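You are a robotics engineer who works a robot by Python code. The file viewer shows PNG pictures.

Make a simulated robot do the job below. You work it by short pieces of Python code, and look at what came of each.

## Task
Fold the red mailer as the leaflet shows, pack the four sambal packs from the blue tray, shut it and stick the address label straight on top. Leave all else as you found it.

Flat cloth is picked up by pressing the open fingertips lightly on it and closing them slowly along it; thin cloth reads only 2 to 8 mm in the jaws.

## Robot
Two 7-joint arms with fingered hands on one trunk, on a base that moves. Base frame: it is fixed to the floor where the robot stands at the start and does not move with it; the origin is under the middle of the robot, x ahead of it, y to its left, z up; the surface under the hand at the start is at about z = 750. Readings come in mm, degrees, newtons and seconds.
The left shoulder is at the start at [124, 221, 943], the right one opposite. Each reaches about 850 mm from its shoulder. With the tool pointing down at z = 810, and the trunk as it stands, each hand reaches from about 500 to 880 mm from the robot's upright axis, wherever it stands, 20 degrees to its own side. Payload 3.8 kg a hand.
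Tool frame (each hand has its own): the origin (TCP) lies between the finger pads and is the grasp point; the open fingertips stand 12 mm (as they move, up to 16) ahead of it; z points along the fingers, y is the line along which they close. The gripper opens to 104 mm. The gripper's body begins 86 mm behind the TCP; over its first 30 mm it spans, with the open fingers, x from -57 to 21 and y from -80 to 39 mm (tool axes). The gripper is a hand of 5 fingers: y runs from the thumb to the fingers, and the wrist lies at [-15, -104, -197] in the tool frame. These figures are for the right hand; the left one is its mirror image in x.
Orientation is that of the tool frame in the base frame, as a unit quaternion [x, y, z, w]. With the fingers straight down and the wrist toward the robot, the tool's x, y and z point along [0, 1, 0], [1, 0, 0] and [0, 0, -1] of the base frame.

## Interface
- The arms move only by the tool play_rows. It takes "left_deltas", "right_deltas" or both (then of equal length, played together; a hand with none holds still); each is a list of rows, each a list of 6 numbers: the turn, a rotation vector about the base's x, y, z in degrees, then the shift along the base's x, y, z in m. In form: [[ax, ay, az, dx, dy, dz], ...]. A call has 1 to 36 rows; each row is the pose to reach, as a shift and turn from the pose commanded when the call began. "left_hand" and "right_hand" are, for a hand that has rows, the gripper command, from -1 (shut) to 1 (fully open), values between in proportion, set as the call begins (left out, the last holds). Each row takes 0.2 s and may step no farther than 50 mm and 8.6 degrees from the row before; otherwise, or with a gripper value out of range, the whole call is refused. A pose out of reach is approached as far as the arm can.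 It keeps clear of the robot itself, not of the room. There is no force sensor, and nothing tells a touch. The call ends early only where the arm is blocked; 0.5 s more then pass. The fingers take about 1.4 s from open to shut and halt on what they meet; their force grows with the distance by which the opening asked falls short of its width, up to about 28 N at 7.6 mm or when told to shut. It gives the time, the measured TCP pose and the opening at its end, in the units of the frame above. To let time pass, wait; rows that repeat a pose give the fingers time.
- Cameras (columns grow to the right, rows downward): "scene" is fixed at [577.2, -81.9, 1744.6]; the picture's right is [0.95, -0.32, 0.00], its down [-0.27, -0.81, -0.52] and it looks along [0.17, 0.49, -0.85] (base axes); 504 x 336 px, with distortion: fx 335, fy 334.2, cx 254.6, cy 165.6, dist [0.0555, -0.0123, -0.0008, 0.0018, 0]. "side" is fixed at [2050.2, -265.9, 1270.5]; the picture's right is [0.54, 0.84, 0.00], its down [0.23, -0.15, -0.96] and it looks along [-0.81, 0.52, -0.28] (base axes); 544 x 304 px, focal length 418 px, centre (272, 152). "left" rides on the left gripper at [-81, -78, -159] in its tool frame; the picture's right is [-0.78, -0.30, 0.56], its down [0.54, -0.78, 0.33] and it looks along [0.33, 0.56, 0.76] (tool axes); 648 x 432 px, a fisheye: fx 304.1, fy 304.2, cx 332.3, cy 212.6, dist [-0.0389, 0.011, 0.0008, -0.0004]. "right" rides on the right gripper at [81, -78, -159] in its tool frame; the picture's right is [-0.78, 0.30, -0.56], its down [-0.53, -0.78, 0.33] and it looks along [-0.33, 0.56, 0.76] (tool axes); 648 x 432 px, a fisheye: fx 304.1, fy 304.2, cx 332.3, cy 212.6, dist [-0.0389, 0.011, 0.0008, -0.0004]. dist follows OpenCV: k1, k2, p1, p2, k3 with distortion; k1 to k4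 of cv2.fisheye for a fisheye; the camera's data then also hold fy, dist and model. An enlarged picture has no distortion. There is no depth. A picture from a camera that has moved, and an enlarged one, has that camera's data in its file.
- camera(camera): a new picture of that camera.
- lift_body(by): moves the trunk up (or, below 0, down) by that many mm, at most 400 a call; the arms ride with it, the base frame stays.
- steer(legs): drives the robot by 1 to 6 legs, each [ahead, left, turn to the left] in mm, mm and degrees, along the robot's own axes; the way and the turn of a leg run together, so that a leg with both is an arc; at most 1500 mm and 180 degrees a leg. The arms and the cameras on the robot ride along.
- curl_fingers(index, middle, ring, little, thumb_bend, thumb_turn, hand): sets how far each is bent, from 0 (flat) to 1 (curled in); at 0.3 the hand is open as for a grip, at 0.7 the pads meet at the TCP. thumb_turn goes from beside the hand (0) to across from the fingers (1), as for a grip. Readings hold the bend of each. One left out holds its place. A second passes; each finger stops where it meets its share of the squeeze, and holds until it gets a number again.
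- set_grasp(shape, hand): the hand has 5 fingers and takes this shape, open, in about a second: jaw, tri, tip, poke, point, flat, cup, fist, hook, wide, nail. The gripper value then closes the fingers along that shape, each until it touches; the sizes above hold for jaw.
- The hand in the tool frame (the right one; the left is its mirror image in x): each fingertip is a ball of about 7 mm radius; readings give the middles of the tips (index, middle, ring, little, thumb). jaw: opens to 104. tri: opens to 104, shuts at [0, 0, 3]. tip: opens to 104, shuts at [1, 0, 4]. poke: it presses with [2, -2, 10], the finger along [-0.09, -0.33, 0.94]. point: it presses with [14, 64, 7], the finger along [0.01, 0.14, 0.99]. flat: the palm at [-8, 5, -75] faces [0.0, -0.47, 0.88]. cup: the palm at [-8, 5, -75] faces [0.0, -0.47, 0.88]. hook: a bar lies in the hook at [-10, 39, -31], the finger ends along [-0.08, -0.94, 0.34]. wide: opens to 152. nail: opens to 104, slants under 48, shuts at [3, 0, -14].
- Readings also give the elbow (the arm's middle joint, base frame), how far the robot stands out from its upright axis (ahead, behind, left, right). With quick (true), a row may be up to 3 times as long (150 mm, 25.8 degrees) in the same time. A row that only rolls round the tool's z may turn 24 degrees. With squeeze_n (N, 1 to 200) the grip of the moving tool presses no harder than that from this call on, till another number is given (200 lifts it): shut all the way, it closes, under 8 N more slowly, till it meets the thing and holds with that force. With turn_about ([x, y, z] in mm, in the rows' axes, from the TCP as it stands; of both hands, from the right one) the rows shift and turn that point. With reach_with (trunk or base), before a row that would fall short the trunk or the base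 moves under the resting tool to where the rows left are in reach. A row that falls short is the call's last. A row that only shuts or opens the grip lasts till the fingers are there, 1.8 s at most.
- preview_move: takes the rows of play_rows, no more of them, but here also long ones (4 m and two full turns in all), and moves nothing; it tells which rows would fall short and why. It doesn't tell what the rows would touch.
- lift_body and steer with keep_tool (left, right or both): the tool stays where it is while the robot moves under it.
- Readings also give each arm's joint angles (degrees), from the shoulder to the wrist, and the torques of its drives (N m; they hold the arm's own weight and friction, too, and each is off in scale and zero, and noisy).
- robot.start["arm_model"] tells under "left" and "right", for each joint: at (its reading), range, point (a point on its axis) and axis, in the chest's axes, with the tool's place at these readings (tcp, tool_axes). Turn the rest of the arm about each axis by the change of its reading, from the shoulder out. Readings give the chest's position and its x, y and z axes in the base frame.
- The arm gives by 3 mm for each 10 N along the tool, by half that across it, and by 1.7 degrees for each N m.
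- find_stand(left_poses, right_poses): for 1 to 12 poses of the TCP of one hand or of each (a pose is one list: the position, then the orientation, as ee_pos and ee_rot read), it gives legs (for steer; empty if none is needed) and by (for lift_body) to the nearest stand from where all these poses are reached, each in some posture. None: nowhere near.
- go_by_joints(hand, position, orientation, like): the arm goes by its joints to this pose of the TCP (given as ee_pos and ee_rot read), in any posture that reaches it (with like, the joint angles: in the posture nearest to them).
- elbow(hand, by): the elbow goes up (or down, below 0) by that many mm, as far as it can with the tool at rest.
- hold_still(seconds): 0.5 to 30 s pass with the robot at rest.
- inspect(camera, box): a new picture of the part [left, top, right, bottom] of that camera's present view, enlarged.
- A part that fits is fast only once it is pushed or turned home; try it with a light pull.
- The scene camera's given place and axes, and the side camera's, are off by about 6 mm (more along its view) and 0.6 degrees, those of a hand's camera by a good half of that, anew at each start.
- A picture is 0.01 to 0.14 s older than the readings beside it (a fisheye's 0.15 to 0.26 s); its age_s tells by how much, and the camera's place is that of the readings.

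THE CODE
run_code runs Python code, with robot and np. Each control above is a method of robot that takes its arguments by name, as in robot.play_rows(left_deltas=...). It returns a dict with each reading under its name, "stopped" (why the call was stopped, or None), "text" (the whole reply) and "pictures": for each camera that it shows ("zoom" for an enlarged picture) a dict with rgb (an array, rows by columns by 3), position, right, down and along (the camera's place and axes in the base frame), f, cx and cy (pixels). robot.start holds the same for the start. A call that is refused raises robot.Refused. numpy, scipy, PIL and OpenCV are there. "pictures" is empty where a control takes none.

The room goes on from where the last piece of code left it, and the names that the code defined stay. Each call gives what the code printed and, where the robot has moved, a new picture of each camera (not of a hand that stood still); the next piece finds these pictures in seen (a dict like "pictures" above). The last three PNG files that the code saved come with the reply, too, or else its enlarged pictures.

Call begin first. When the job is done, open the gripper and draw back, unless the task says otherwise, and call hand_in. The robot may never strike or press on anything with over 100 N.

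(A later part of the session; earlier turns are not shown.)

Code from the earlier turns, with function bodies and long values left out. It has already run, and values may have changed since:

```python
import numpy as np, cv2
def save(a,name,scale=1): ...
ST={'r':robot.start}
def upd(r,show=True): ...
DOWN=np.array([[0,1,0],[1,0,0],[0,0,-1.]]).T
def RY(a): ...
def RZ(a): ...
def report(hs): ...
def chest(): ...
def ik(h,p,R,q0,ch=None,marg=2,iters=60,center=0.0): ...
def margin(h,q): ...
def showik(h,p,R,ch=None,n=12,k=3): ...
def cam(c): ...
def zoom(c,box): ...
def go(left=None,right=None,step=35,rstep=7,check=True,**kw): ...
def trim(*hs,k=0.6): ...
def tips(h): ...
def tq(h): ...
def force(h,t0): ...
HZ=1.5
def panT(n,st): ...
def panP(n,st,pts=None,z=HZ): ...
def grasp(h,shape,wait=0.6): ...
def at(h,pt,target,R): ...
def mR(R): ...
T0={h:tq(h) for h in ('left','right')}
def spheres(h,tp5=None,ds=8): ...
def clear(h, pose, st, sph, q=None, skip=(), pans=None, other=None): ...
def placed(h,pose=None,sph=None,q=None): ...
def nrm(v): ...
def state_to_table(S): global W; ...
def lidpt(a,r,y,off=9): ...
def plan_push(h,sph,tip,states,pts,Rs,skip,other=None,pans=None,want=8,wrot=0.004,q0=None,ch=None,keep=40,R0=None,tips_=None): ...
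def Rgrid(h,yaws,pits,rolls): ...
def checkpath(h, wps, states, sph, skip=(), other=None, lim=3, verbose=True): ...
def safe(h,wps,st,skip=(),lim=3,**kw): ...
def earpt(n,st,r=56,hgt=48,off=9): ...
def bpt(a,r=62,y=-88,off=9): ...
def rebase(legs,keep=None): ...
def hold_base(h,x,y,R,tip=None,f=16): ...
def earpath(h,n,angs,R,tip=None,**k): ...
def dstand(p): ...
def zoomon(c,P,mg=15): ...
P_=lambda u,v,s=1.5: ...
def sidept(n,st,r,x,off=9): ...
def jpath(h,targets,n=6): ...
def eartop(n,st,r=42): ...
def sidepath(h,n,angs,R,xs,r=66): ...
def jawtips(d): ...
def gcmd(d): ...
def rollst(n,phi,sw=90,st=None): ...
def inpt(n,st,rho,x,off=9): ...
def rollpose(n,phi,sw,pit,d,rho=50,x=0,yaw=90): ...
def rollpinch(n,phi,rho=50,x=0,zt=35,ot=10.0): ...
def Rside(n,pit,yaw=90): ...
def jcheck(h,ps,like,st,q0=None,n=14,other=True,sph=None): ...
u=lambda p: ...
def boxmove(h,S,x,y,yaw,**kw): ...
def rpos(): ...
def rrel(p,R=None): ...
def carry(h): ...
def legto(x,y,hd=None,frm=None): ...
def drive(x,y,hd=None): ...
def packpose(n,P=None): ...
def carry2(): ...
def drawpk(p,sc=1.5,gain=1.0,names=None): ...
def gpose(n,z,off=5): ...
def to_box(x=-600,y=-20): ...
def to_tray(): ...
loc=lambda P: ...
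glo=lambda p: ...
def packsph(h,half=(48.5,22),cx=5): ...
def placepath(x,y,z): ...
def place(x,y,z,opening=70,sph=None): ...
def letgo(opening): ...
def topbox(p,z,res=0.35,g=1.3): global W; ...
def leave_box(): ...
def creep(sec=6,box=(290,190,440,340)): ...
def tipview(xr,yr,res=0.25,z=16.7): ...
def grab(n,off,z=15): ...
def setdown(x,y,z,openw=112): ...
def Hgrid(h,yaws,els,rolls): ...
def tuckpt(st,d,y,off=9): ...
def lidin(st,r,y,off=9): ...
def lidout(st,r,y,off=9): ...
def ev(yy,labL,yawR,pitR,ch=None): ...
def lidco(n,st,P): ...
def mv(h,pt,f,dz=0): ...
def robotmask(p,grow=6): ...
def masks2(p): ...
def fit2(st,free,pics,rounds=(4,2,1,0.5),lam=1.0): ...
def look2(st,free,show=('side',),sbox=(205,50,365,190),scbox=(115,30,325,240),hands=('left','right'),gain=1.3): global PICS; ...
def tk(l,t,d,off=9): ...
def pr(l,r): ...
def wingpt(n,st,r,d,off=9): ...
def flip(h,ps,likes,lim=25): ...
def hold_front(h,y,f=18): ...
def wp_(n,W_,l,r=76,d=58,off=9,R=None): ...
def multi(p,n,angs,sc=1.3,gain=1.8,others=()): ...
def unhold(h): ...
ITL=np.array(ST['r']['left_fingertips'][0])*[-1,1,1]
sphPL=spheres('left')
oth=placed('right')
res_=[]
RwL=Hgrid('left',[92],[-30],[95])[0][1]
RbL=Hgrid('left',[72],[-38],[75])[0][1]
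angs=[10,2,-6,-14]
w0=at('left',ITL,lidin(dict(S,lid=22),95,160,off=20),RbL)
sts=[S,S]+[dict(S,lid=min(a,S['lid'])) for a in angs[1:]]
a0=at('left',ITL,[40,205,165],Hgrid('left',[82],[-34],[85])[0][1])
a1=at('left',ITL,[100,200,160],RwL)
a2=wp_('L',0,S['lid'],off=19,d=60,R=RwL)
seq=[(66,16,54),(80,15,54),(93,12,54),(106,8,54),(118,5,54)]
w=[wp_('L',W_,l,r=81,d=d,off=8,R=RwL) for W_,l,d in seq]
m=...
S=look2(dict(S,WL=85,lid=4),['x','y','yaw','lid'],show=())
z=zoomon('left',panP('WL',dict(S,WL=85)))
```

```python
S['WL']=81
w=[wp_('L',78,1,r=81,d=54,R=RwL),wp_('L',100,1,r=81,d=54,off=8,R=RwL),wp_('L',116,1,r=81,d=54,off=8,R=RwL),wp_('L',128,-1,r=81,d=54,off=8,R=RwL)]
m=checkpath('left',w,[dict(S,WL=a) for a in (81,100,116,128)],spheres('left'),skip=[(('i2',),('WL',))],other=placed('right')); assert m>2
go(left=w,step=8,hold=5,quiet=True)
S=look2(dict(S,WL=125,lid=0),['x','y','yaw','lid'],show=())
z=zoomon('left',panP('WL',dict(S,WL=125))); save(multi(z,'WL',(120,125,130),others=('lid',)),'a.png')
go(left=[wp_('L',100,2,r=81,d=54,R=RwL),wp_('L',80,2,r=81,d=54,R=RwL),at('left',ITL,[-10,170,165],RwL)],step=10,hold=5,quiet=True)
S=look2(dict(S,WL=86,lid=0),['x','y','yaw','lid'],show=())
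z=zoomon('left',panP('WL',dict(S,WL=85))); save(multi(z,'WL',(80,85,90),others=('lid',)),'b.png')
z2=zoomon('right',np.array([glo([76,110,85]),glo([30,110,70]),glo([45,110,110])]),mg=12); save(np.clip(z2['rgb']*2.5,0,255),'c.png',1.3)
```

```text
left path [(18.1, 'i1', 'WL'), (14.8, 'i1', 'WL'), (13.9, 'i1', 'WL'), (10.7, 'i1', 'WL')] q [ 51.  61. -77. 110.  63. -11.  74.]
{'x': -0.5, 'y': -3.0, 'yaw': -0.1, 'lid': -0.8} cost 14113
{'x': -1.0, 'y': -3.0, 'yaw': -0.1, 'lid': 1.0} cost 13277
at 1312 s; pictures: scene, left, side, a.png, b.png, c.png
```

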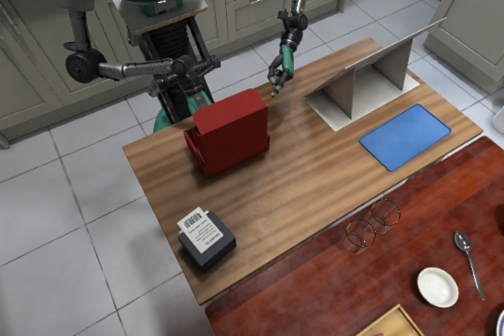

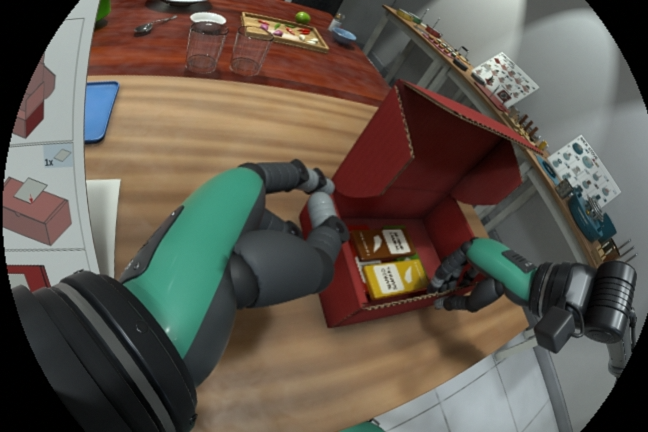

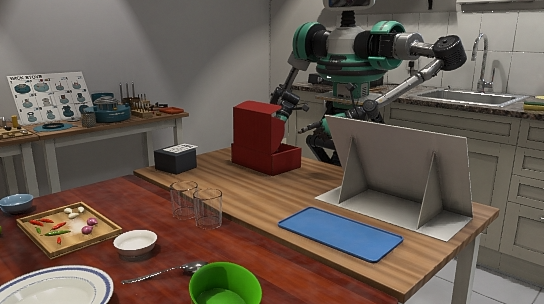

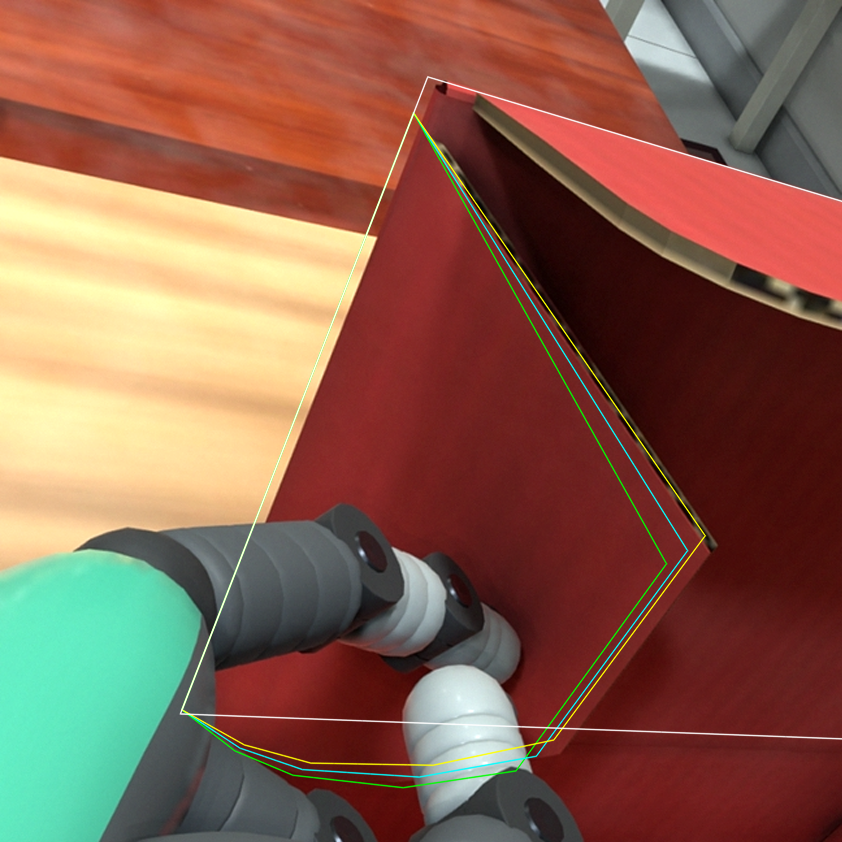

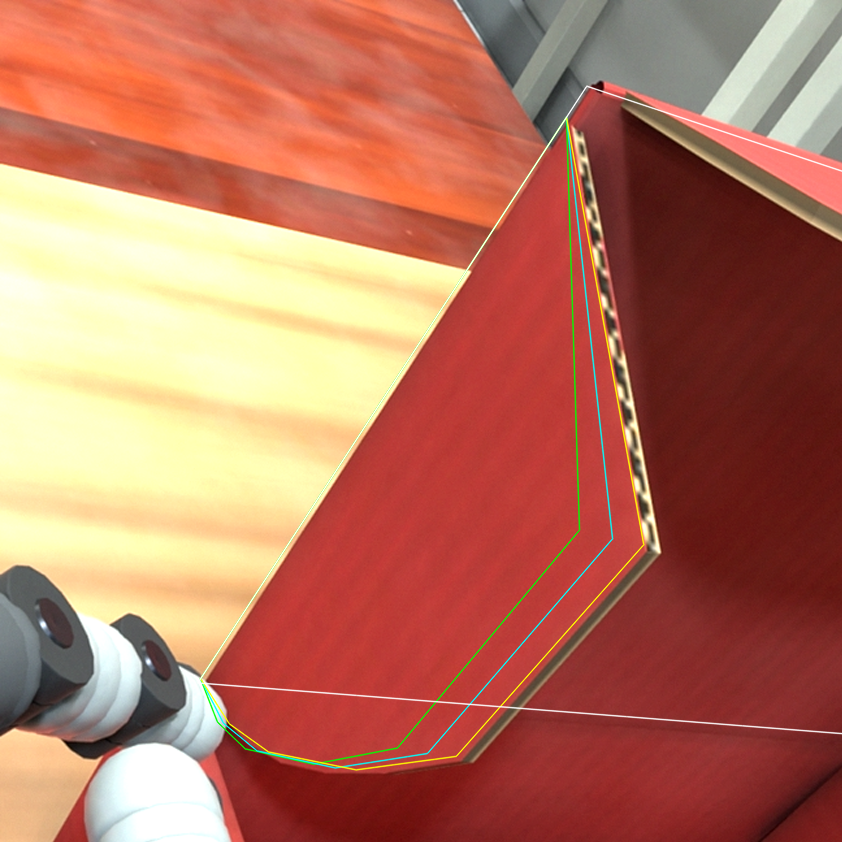

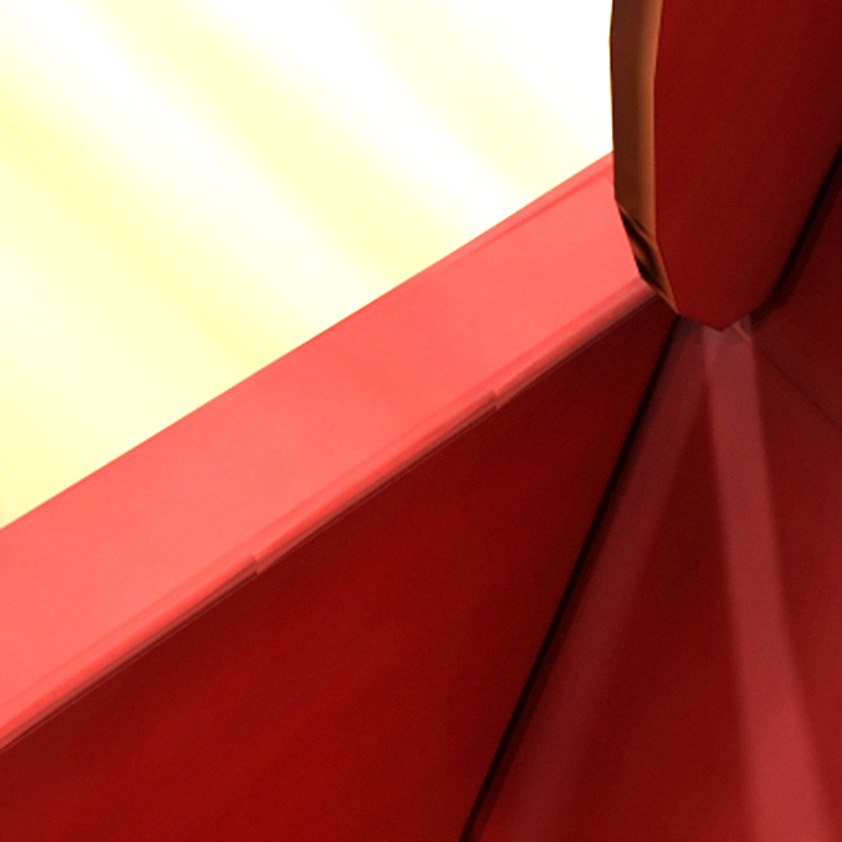

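```python
S['WL']=90
safe('left',[at('left',ITL,[-50,200,190],RwL),(np.array([-90,200,230.]),mR(RZ(40)@RY(-15)@DOWN))],S,lim=10,step=30)
unhold('right')
grasp('left','jaw',0.5); grasp('right','hook',1.2)
S=look2(S,['x','y','yaw','lid','T'],show=('side','right')); report(['left','right'])
```

```text
left path [(69.9, 'i2', 'WL'), (73.5, 'i2', 'T')] q [-20. 118.   3. 135.  31.  -9.  68.]
!! SHORT
['left hand out of reach, approached as far as the arm can: row 5 (row 5: joint 3, 7 at its end (1 is at the shoulder); short by 3.0 mm and 3.0 degrees)', "left joints allow a turn about the tool's z of: [0.0, 0.0]", 'trunk travel left (down, up): [-294.0, 163.0]']
left at [-103.8  204.6  192.6] err [-13.8   4.6 -37.4] rot 54.3 w 0.0 q [123, 88, -148, 124, -47, 12, 174] elb [-444.  535.  452.]
Traceback (most recent call last):
  File "code210", line 2, in <module>
    safe('left',[at('left',ITL,[-50,200,190],RwL),(np.array([-90,200,230.]),mR(RZ(40)@RY(-15)@DOWN))],S,lim=10,step=30)
    ~~~~^^^^^^^^^^^^^^^^^^^^^^^^^^^^^^^^^^^^^^^^^^^^^^^^^^^^^^^^^^^^^^^^^^^^^^^^^^^^^^^^^^^^^^^^^^^^^^^^^^^^^^^^^^^^^^^
  File "code22", line 16, in go
    return _go(left=left,right=right,step=step,rstep=rstep,**kw)
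RuntimeError: move fell short
at 1313 s; pictures: scene, left, side
```

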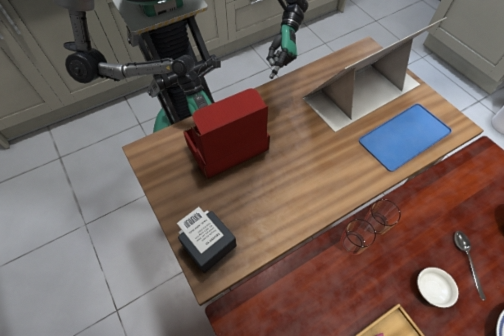

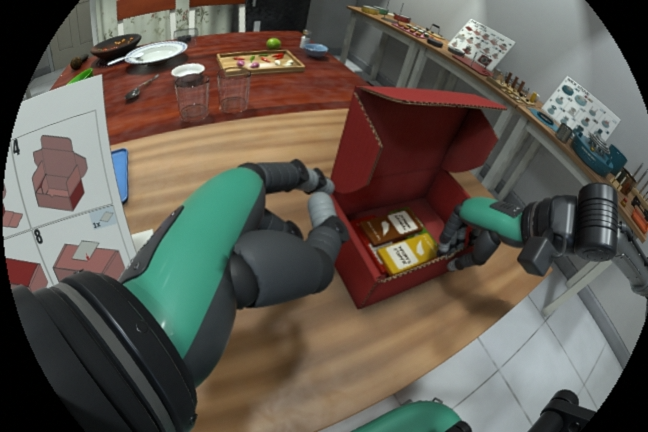

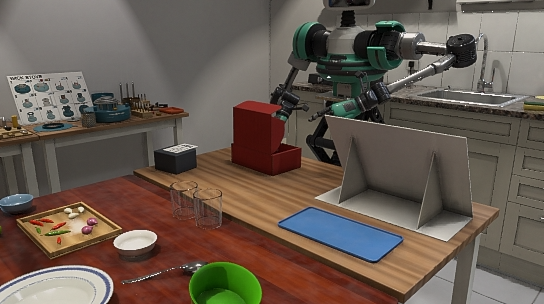

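```python
p1=cam('side'); p2=cam('scene'); p3=cam('left'); p4=cam('right')
z1=zoom('side',[150,20,400,200])
save(z1['rgb'],'a.png'); save(p2['rgb'],'b.png',2); save(np.hstack([p3['rgb'],p4['rgb']]),'c.png')
report(['left','right'])
```

```text
left at [-103.8  204.6  192.6] err [0. 0. 0.] rot 0.0 w 0.0 q [123, 88, -148, 124, -47, 12, 174] elb [-444.  535.  452.]
right at [-76.8 -24.4  49.3] err [ 0.6  0.2 10.3] rot 0.5 w 0.0 q [17, 24, -47, 114, -3, -80, 51] elb [-382. -294.  197.]
at 1313 s; pictures: a.png, b.png, c.png
```

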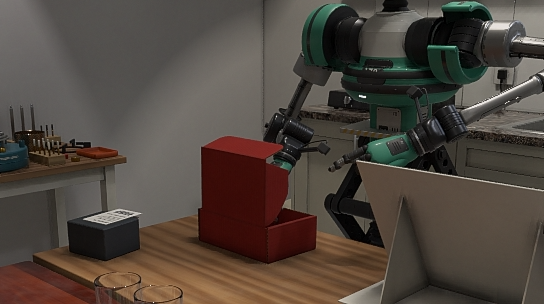

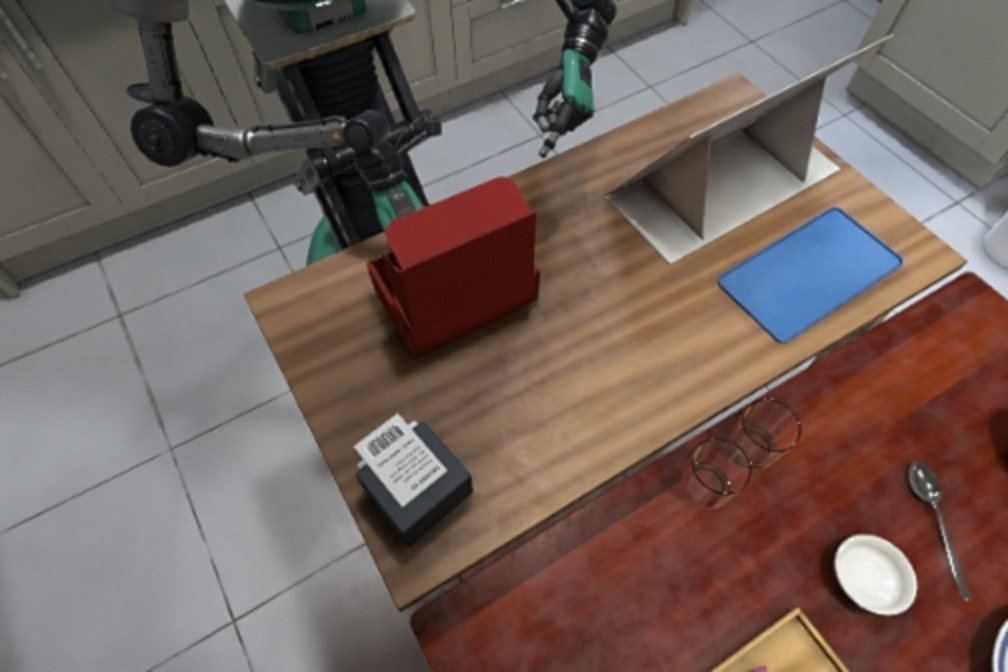

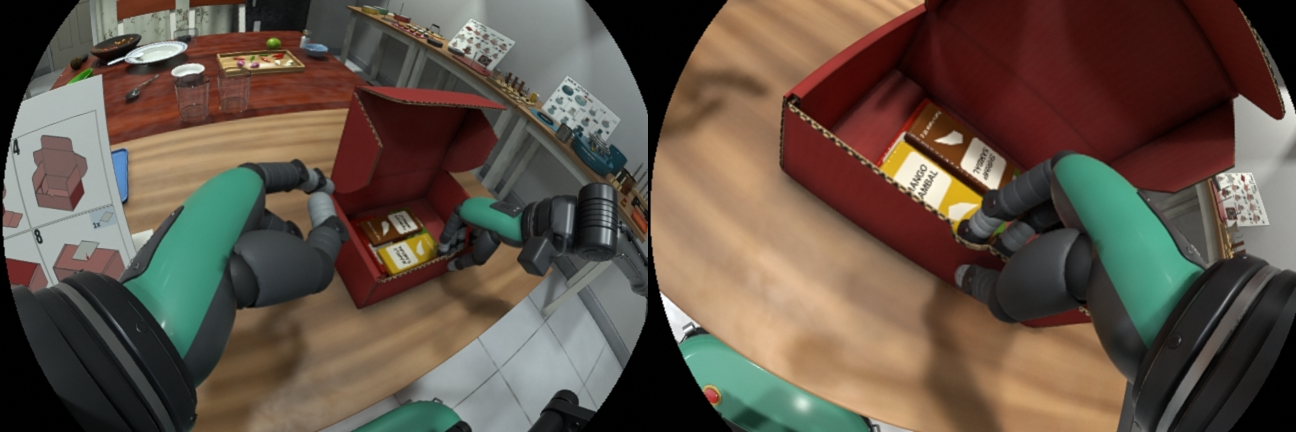

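```python
ps=(np.array([-120,200,230.]),mR(RZ(35)@DOWN))
showik('left',*ps,n=16,k=5)
for like in ([35,80,-40,130,85,-60,5],[17,24,-47,114,-3,-80,51],[17,24,47,114,3,-80,-51]):
    jcheck('left',ps,like,S)
print(robot.start['arm_model']['left'])
```

```text
left marg 6 [ 28.  72. -28. 138.  64. -65.  20.] elb [-412.  517.  378.] wr [-197.  272.  427.]
left marg 6 [  62.   80.  -64.  138. -113.   56. -155.] elb [-406.  526.  431.] wr [-197.  272.  427.]
left marg 6 [ -20.  126.   11.  138. -109.   22. -135.] elb [-379.  476.  611.] wr [-197.  272.  427.]
left marg 2 [  10.   18.    1.  138. -141.  105.  170.] elb [-415.  334.  188.] wr [-197.  272.  427.]
left to [ 40.  77. -41. 138.  66. -60.  23.] ep 0 worst (68.1, 'i2', 'T') box [-120.  192.  215.] [-13. 203. 272.]
left to [ 23.  68. -22. 138.  63. -68.  19.] ep 0 worst (53.7, 'i2', 'T') box [-120.  175.  216.] [ -6. 200. 277.]
left to [ 12.  44.  -6. 138.  53. -88.   6.] ep 0 worst (30.0, 'i2', 'T') box [-120.  108.  218.] [  5. 200. 303.]
{'at': [-22.12, 80.03, 109.3, 108.1, 97.44, -115.17, 9.58], 'range': [[-66.0, 170.0], [-23.0, 147.0], [-147.0, 147.0], [2.0, 144.0], [-164.0, 164.0], [-115.0, 115.0], [-172.0, 172.0]], 'point': [[39.6, 151.9, 0.2], [39.6, 221.0, 0.2], [33.9, 307.3, -13.9], [21.8, 513.4, -17.5], [26.9, 526.8, 90.6], [40.6, 493.1, 310.7], [88.7, 493.1, 284.0]], 'axis': [[0.0001, -1.0, -0.0001], [0.9265, 0.0001, -0.3763], [0.0652, -0.9849, 0.1602], [0.9969, 0.0573, -0.0534], [-0.0616, 0.1508, -0.9867], [-0.0811, -0.986, -0.1456], [-0.8742, 0.0002, 0.4856]], 'slides': [False, False, False, False, False, False, False], 'tcp': [216.1, 478.1, 172.8], 'tool_axes': [[0.0003, 1.0, 0.0002], [0.9139, -0.0004, 0.4059], [0.4059, 0.0, -0.9139]]}
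at 1313 s; pictures: none, as the robot has not moved
```

```python
flip('left',(np.array([-110,220,230.]),mR(RZ(35)@DOWN)),[[35,80,-40,130,70,-60,15]])
grasp('left','jaw',1.4)
report(['left','right'])
print(panT('lid',S), HZ)
print(rpos())
```

```text
left to [ 38.  79. -38. 135.  70. -58.  18.] ep 0 worst (82.4, 'i2', 'T') box [-110.  198.  214.] [ -8. 224. 271.]
left at [-111.  220.  229.] err [-1.  0. -1.] rot 0.3 w 0.0 q [37, 79, -38, 135, 69, -58, 19] elb [-417.  528.  414.]
left jaw [[-6.5, 58.2, 2.4], [10.9, 60.1, 4.6], [28.1, 60.5, 0.7], [42.3, 54.0, -17.3], [-0.6, -60.4, 1.8]] [0.3, 0.3, 0.3, 0.33, 0.34, 0.97]
left at [-110.8  220.   229. ] err [-0.8 -0.  -1. ] rot 0.4 w 96.1 q [37, 79, -39, 135, 69, -58, 19] elb [-417.  528.  414.]
right at [-76.7 -24.3  49. ] err [ 0.7  0.2 10. ] rot 0.5 w 0.0 q [17, 24, -47, 113, -3, -80, 52] elb [-385. -298.  195.]
(array([[-0.,  0., -1.],
       [ 0.,  1.,  0.],
       [ 1.,  0., -0.]]), array([ 79.7,  -3.2, -75. ])) 1.5
[-500.6   21.9    0.7]
at 1319 s; pictures: scene, left, side
```

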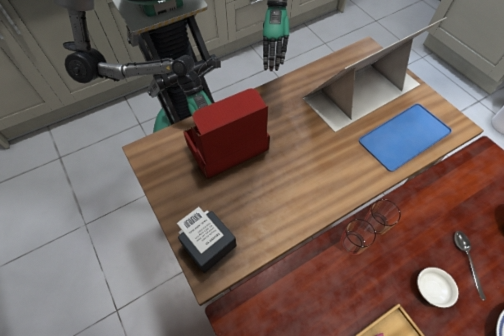

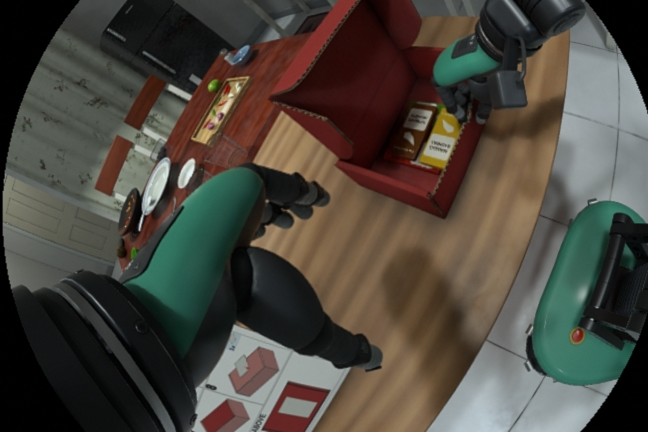

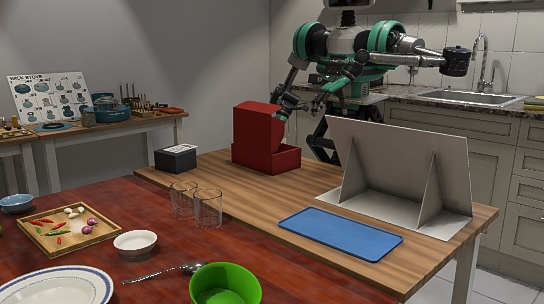

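```python
unhold('right')
upd(robot.hold_still(seconds=0.5))
S=look2(S,['x','y','yaw','lid','T','WL','WR'],show=('left','right','side'))
print({k:round(float(v),1) for k,v in S.items()})
```

```text
right path [(17.2, 'i2', 'F'), (25.0, 'i2', 'F')] q [ 21.  87. -40. 136.  53. -42.  30.]
{'x': 0.0, 'y': -4.0, 'yaw': -1.2, 'lid': 2.4, 'T': 74, 'WL': 91.5, 'WR': 93.5} cost 10632
{'x': 0.0, 'y': -4.0, 'yaw': -1.2, 'F': 90.0, 'z': 0.0, 'pitch': 0.0, 'roll': 0.0, 'B': 90.0, 'WR': 93.5, 'lid': 2.4, 'BER': 90.0, 'FER': 90.0, 'BEL': 90.0, 'FEL': 90.0, 'SL': 90.0, 'SR': 90.0, 'PR': 90.0, 'IR': 90.0, 'PL': 90.0, 'IL': 90.0, 'WL': 91.5, 'T': 74.0}
at 1328 s; pictures: scene, right, side, o0.png, o1.png, o2.png
```

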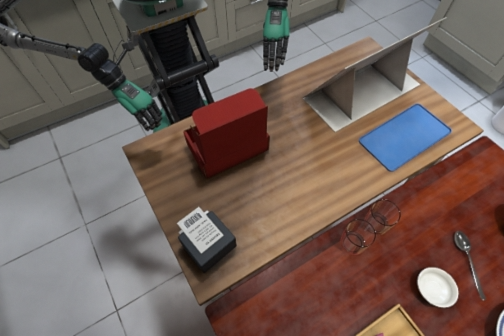

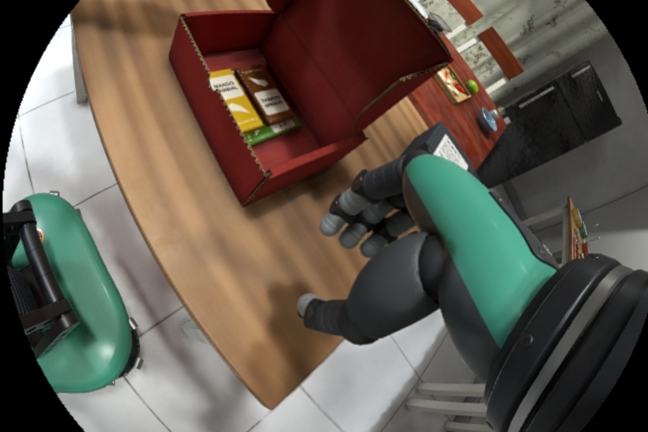

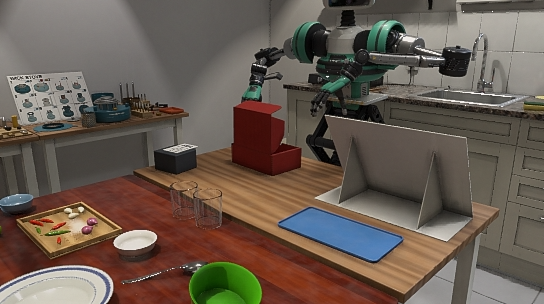

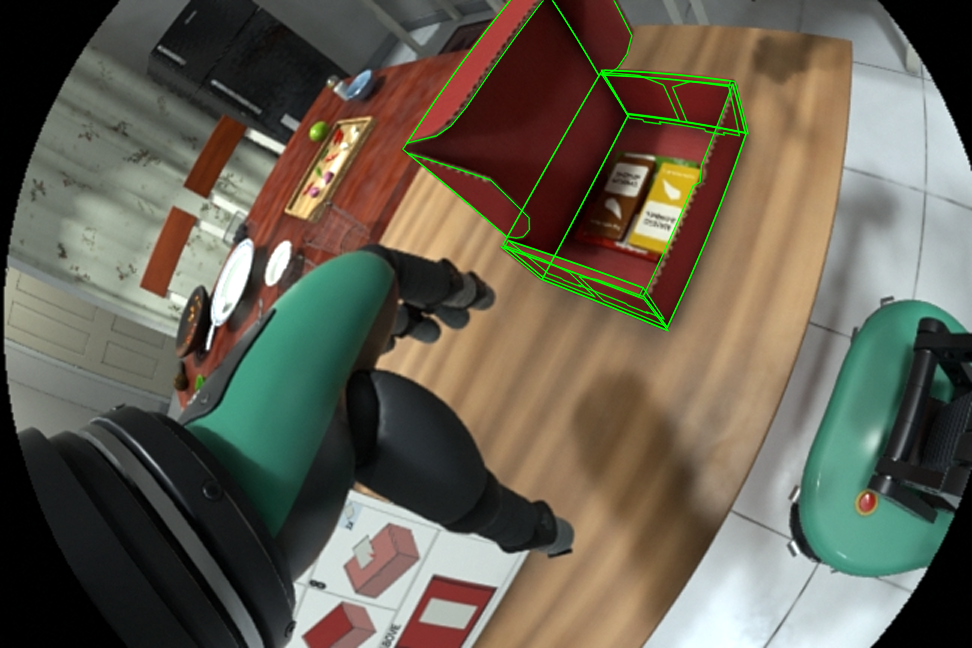

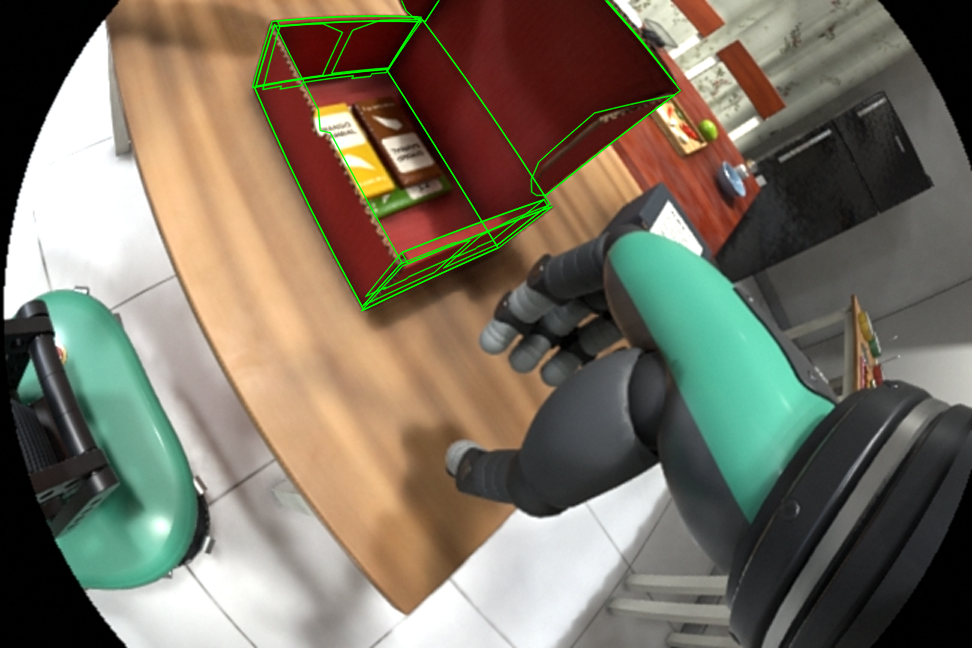

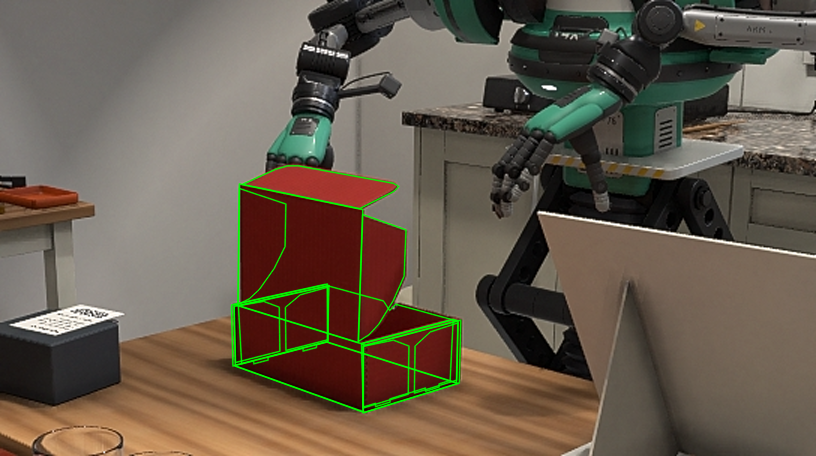

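```python
R_,t_=panT('base',S)
S['WR']=90;S['WL']=90
spL=spheres('left')
MID=np.array([-11,59,4.])
def lidpose(a,d=10,y=0,off=9,pit=30,yaw=0,T=76):
    st=dict(S,lid=a,T=T)
    R=R_@RZ(yaw)@RY(-pit)@DOWN
    return at('left',MID,tuckpt(st,d,y,off),R),st
for pit in (25,35):
  for yaw in (0,-15):
    q=None
    print('pit',pit,'yaw',yaw)
    for a in (2,15,30,45,60):
        ps,st=lidpose(a,pit=pit,yaw=yaw)
        q,ep,er,_=ik('left',*ps,q if q is not None else np.array(ST['r']['left_joint angles'],float),center=0.05)
        c=clear('left',ps,st,spL,q=q)
        print(a,ps[0].round(),q.round(),round(ep,1),c[:4])
print(chest())
```

```text
pit 25 yaw 0
2 [  8. -15. 219.] [ 44.  15. -63. 111. -12. -86.  63.] 0.0 [(0.4, 'm2', 'T'), (3.9, 'm2', 'lid'), (76.3, 'l2', 'WL'), (83.3, 'i2', 'WR')]
15 [-28. -14. 212.] [ 38.  15. -62. 117. -17. -89.  61.] 0.0 [(0.1, 'm2', 'T'), (3.7, 'm2', 'lid'), (76.5, 'l2', 'WL'), (83.4, 'i2', 'WR')]
30 [-65. -14. 194.] [ 29.  15. -62. 121. -25. -89.  59.] 0.0 [(-0.2, 'm2', 'T'), (3.5, 'm2', 'lid'), (76.2, 'l2', 'WL'), (83.4, 'i2', 'WR')]
45 [-97. -13. 167.] [ 19.  15. -62. 123. -34. -86.  58.] 0.0 [(-0.5, 'm2', 'T'), (3.4, 'm2', 'lid'), (75.6, 'l2', 'WL'), (83.4, 'i2', 'WR')]
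60 [-121.  -12.  133.] [ 10.  15. -62. 122. -42. -80.  59.] 0.0 [(-0.8, 'm2', 'T'), (3.4, 'm2', 'lid'), (68.9, 'm2', 'F'), (74.8, 'l2', 'WL')]
pit 25 yaw -15
2 [  7.  -1. 219.] [ 42.  26. -58. 117.   1. -70.  52.] 0.0 [(0.1, 'i2', 'T'), (3.9, 'm2', 'lid'), (73.2, 'l2', 'WL'), (84.6, 'i2', 'WR')]
15 [-28.   0. 212.] [ 37.  27. -58. 123.  -4. -73.  53.] 0.0 [(0.1, 'm2', 'T'), (3.7, 'm2', 'lid'), (72.8, 'l2', 'WL'), (84.9, 'i2', 'WR')]
30 [-66.   1. 194.] [ 30.  28. -59. 128. -10. -74.  53.] 0.0 [(-0.2, 'm2', 'T'), (3.4, 'r2', 'lid'), (72.2, 'l2', 'WL'), (85.1, 'i2', 'WR')]
45 [-98.   2. 167.] [ 22.  29. -60. 130. -18. -72.  54.] 0.0 [(-0.5, 'm2', 'T'), (2.0, 'r2', 'lid'), (71.3, 'l2', 'WL'), (85.3, 'i2', 'WR')]
60 [-122.    2.  133.] [ 14.  29. -61. 129. -26. -68.  55.] 0.0 [(-0.7, 'm2', 'T'), (0.6, 'r2', 'lid'), (68.5, 'i2', 'F'), (70.3, 'l2', 'WL')]
pit 35 yaw 0
2 [ 13. -15. 210.] [ 36.  15. -62. 111. -28. -77.  64.] 0.0 [(0.6, 'm2', 'T'), (4.1, 'm2', 'lid'), (75.8, 'l2', 'WL'), (83.3, 'i2', 'WR')]
15 [-23. -15. 203.] [ 28.  15. -61. 116. -34. -78.  61.] 0.0 [(0.3, 'm2', 'T'), (3.8, 'm2', 'lid'), (76.4, 'l2', 'WL'), (79.2, 't2', 'F')]
30 [-61. -14. 185.] [ 19.  15. -61. 120. -42. -77.  61.] 0.0 [(-0.0, 'm2', 'T'), (3.6, 'm2', 'lid'), (68.4, 't2', 'F'), (76.5, 'l2', 'WL')]
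45 [-93. -13. 158.] [ 10.  15. -61. 121. -50. -73.  62.] 0.0 [(-0.3, 'm2', 'T'), (3.5, 'm2', 'lid'), (68.5, 't2', 'F'), (76.1, 'l2', 'WL')]
60 [-117.  -13.  123.] [  3.  16. -62. 118. -57. -69.  67.] 0.0 [(-0.6, 'm2', 'T'), (3.4, 'm2', 'lid'), (68.6, 'i2', 'F'), (75.4, 'l2', 'WL')]
pit 35 yaw -15
2 [ 12.  -2. 210.] [ 33.  25. -56. 117. -15. -60.  55.] 0.0 [(-0.2, 'i2', 'T'), (4.1, 'm2', 'lid'), (72.0, 'l2', 'WL'), (84.6, 'i2', 'WR')]
15 [-24.  -1. 203.] [ 26.  26. -56. 122. -20. -62.  54.] 0.0 [(0.3, 'm2', 'T'), (3.9, 'm2', 'lid'), (71.8, 'l2', 'WL'), (79.2, 't2', 'F')]
30 [-62.  -0. 185.] [ 19.  27. -56. 127. -27. -61.  55.] 0.0 [(0.0, 'm2', 'T'), (3.7, 'm2', 'lid'), (68.3, 't2', 'F'), (71.4, 'l2', 'WL')]
45 [-94.   0. 158.] [ 11.  28. -57. 128. -35. -59.  57.] 0.0 [(-0.3, 'm2', 'T'), (2.4, 'r2', 'lid'), (68.2, 't2', 'F'), (70.7, 'l2', 'WL')]
60 [-118.    1.  123.] [  4.  28. -58. 126. -44. -54.  62.] 0.0 [(-0.5, 'm2', 'T'), (1.2, 'r2', 'lid'), (68.2, 'i2', 'F'), (69.9, 'l2', 'WL')]
(array([ 620. , 1077.5, 1222.9]), array([[ 0.2,  1. ,  0. ],
       [-1. ,  0.2, -0.1],
       [-0.1,  0. ,  1. ]]))
at 1328 s; pictures: none, as the robot has not moved
```

```python
ps,st=lidpose(2.4,d=10,off=9,pit=30,T=74)
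hov=(ps[0]+[0,0,22],ps[1])
safe('left',[(np.array([-90,170,275.]),RZ(-25)@RY(-10)@DOWN),(hov[0]+[-15,30,40],ps[1]),hov],S,lim=8,step=25,hold=2)
S2=look2(S,['x','y','yaw','lid','T'],show=('left','right','side'))
print(tips('left').round(1))
```

```text
left path [(68.1, 'i2', 'T'), (36.8, 'i2', 'T'), (21.9, 'm2', 'T')] q [ 36.  11. -56. 113. -22. -82.  55.]
left at [  9.9 -14.6 236.5] err [0.6 0.6 0.1] rot 0.2 w 96.1 q [49, 18, -67, 113, -13, -86, 67] elb [-261.  310.  267.]
{'x': 0.0, 'y': -4.0, 'yaw': -1.0, 'lid': 2.4, 'T': 73.5} cost 12331
[[ 61.4 -22.2 263.3]
 [ 64.5  -4.8 262.4]
 [ 62.6  12.2 265.4]
 [ 50.8  27.5 279.4]
 [-41.6 -14.1 204.9]]
at 1334 s; pictures: scene, left, side, o0.png, o1.png, o2.png
```

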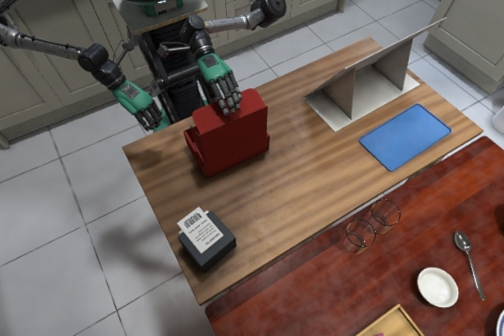

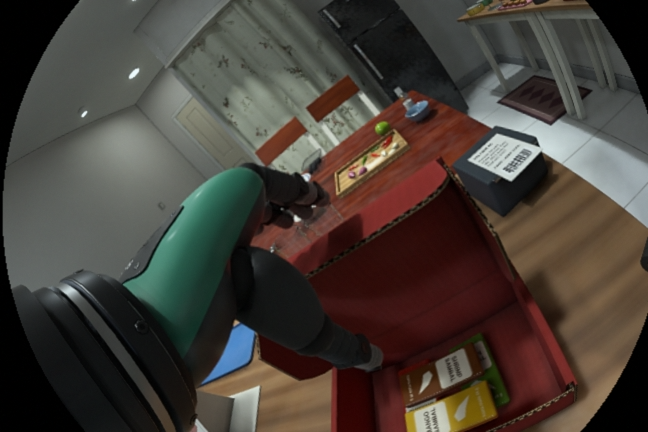

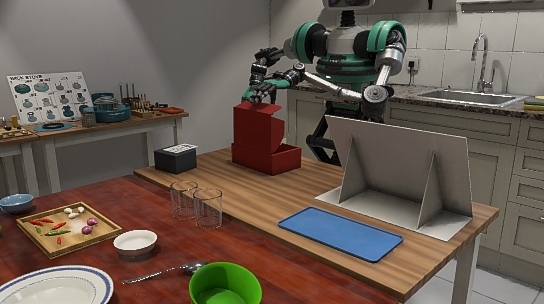

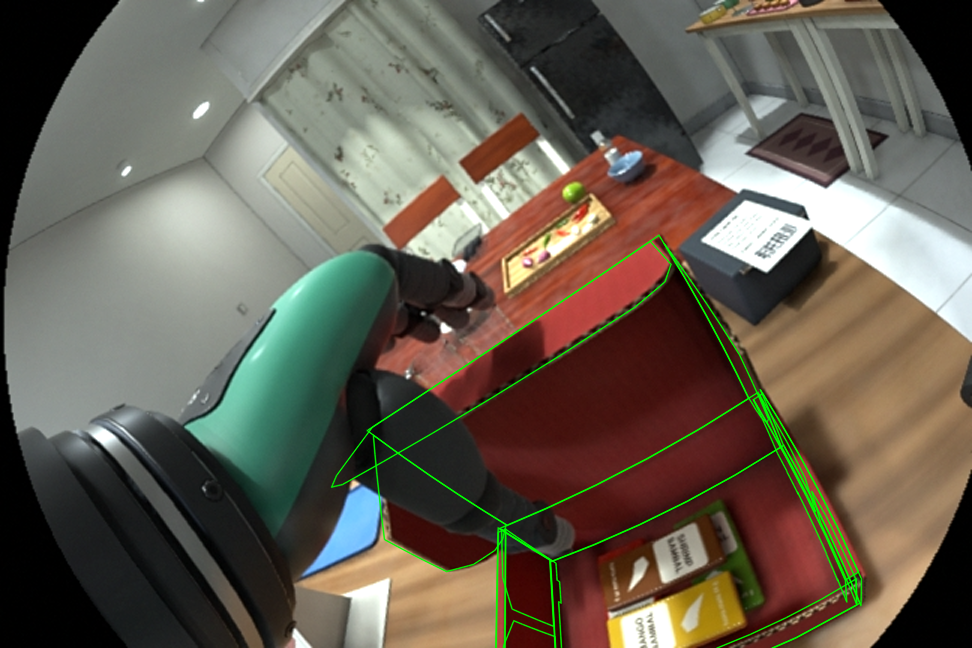

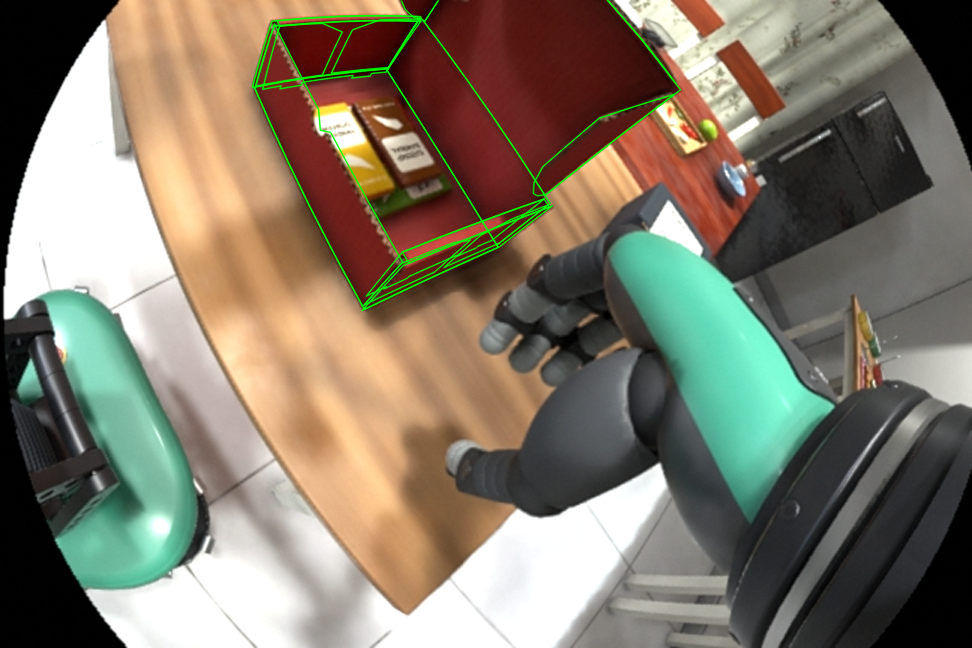

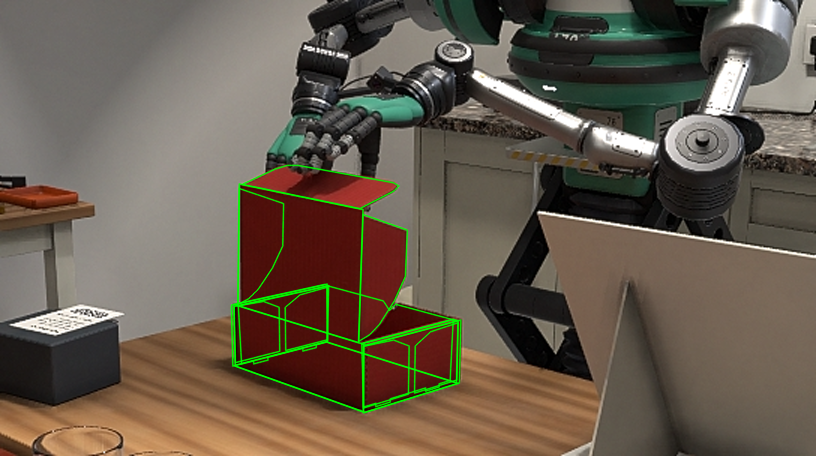

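```python
T0['left']=tq('left')
ps,_=lidpose(2.4,d=8,off=8,pit=30,T=76)
go(left=ps,step=6,hold=1,quiet=True)
print(tips('left').round(1)[:3].tolist(),force('left',T0['left']))
wps=[lidpose(a,d=9,off=7,pit=30,T=78)[0] for a in (4,7,10,13,16)]
go(left=wps,step=6,hold=2)
print(tips('left').round(1)[:3].tolist(),force('left',T0['left']))
S2=look2(dict(S,lid=14,T=80),['x','y','yaw','lid','T'],show=('left','right','side'))
```

```text
[[63.9, -21.9, 240.9], [66.2, -5.0, 239.1], [64.5, 11.6, 241.7]] [-1.   1.1  2.8]
left at [-28.3 -14.6 206.9] err [-1.  -0.2  2.9] rot 0.7 w 95.7 q [44, 20, -72, 117, -20, -88, 71] elb [-285.  316.  251.]
[[17.3, -21.3, 227.1], [24.8, -5.0, 233.5], [24.0, 12.3, 236.4]] [1.6 0.3 6.9]
{'x': -1.0, 'y': -3.0, 'yaw': -1.2, 'lid': 19.5, 'T': 75.0} cost 12150
at 1341 s; pictures: scene, left, side, o0.png, o1.png, o2.png
```

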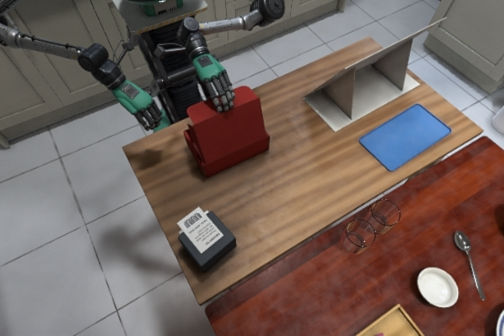

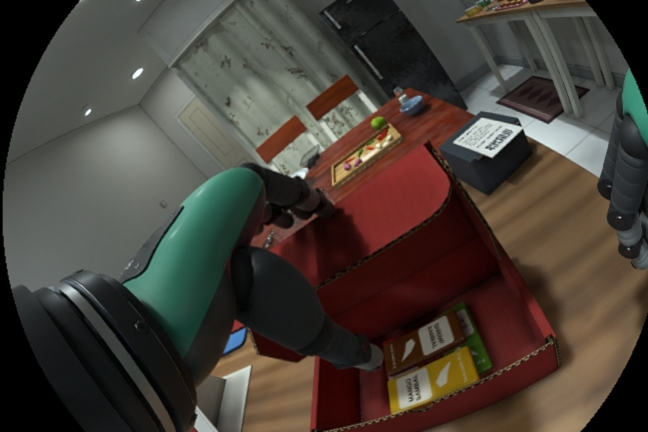

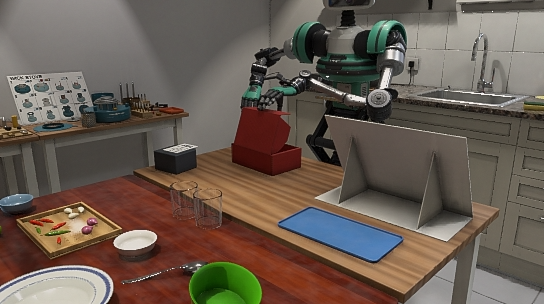

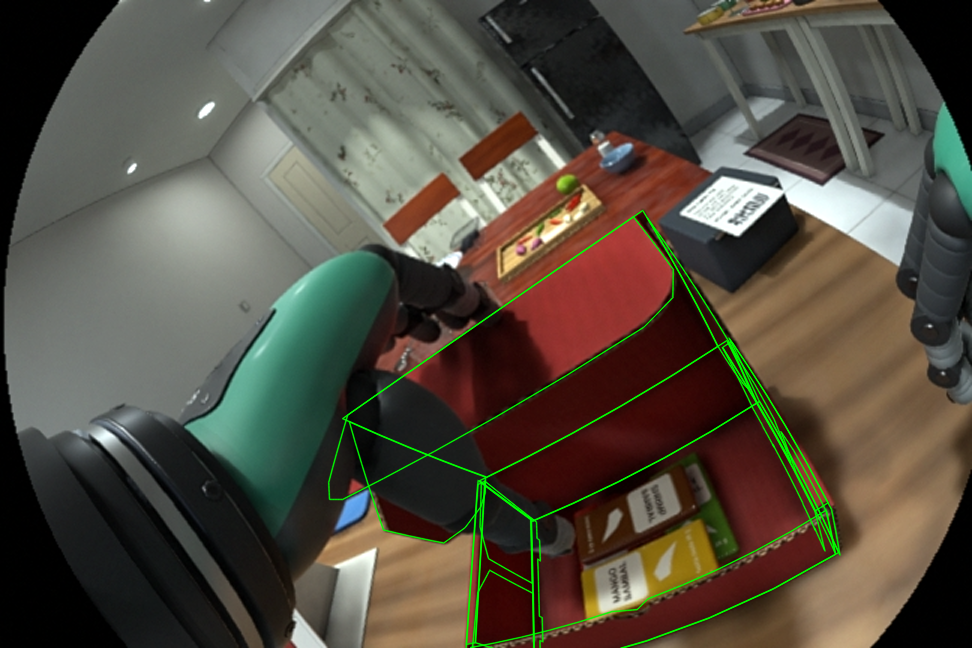

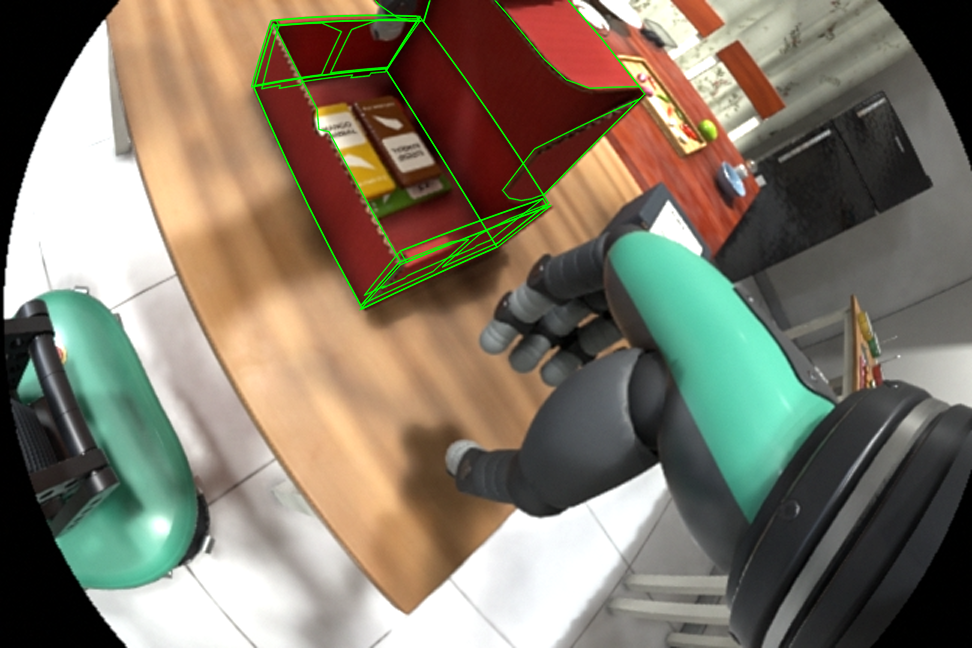

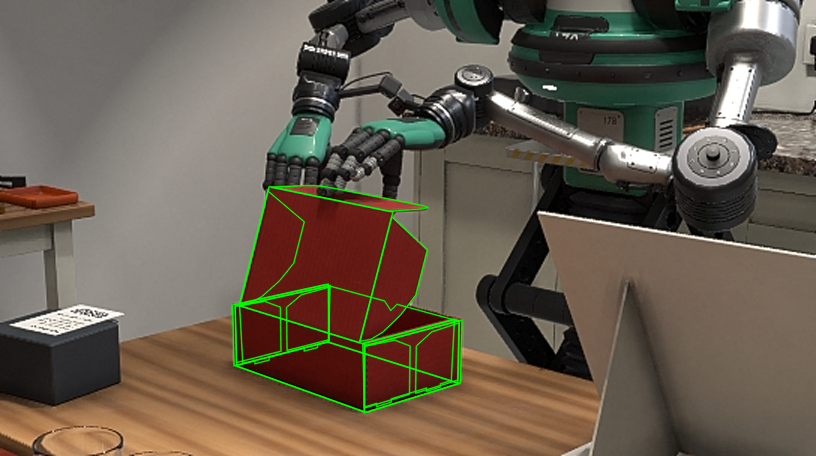

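```python
wps=[lidpose(a,d=9,off=8,pit=30,T=77)[0] for a in (19,22,25,28,31)]
go(left=wps,step=5,hold=2)
print(tips('left').round(1)[:3].tolist(),force('left',T0['left']), ST['r']['left_bend'])
S2=look2(dict(S2,lid=33,T=77),['x','y','yaw','lid','T'],show=())
a=zoom('left',[230,130,600,420]); b=zoom('right',[200,0,470,200]); c=zoom('side',[215,90,315,190])
save(a['rgb'],'a.png',1.4);save(b['rgb'],'b.png',1.4);save(c['rgb'],'c.png',1.4)
```

```text
left at [-63.9 -14.1 188.1] err [ 0.6 -0.4  1.1] rot 0.3 w 98.0 q [41, 21, -76, 121, -24, -91, 74] elb [-297.  326.  240.]
[[-10.7, -21.4, 215.1], [-10.7, -4.4, 214.4], [-11.5, 12.9, 217.4]] [ 5.6 -1.   4.5] [0.3, 0.3, 0.3, 0.31, 0.34, 0.97]
{'x': -1.0, 'y': -3.0, 'yaw': -1.2, 'lid': 30.8, 'T': 75} cost 9072
at 1346 s; pictures: scene, left, side, a.png, b.png, c.png
```

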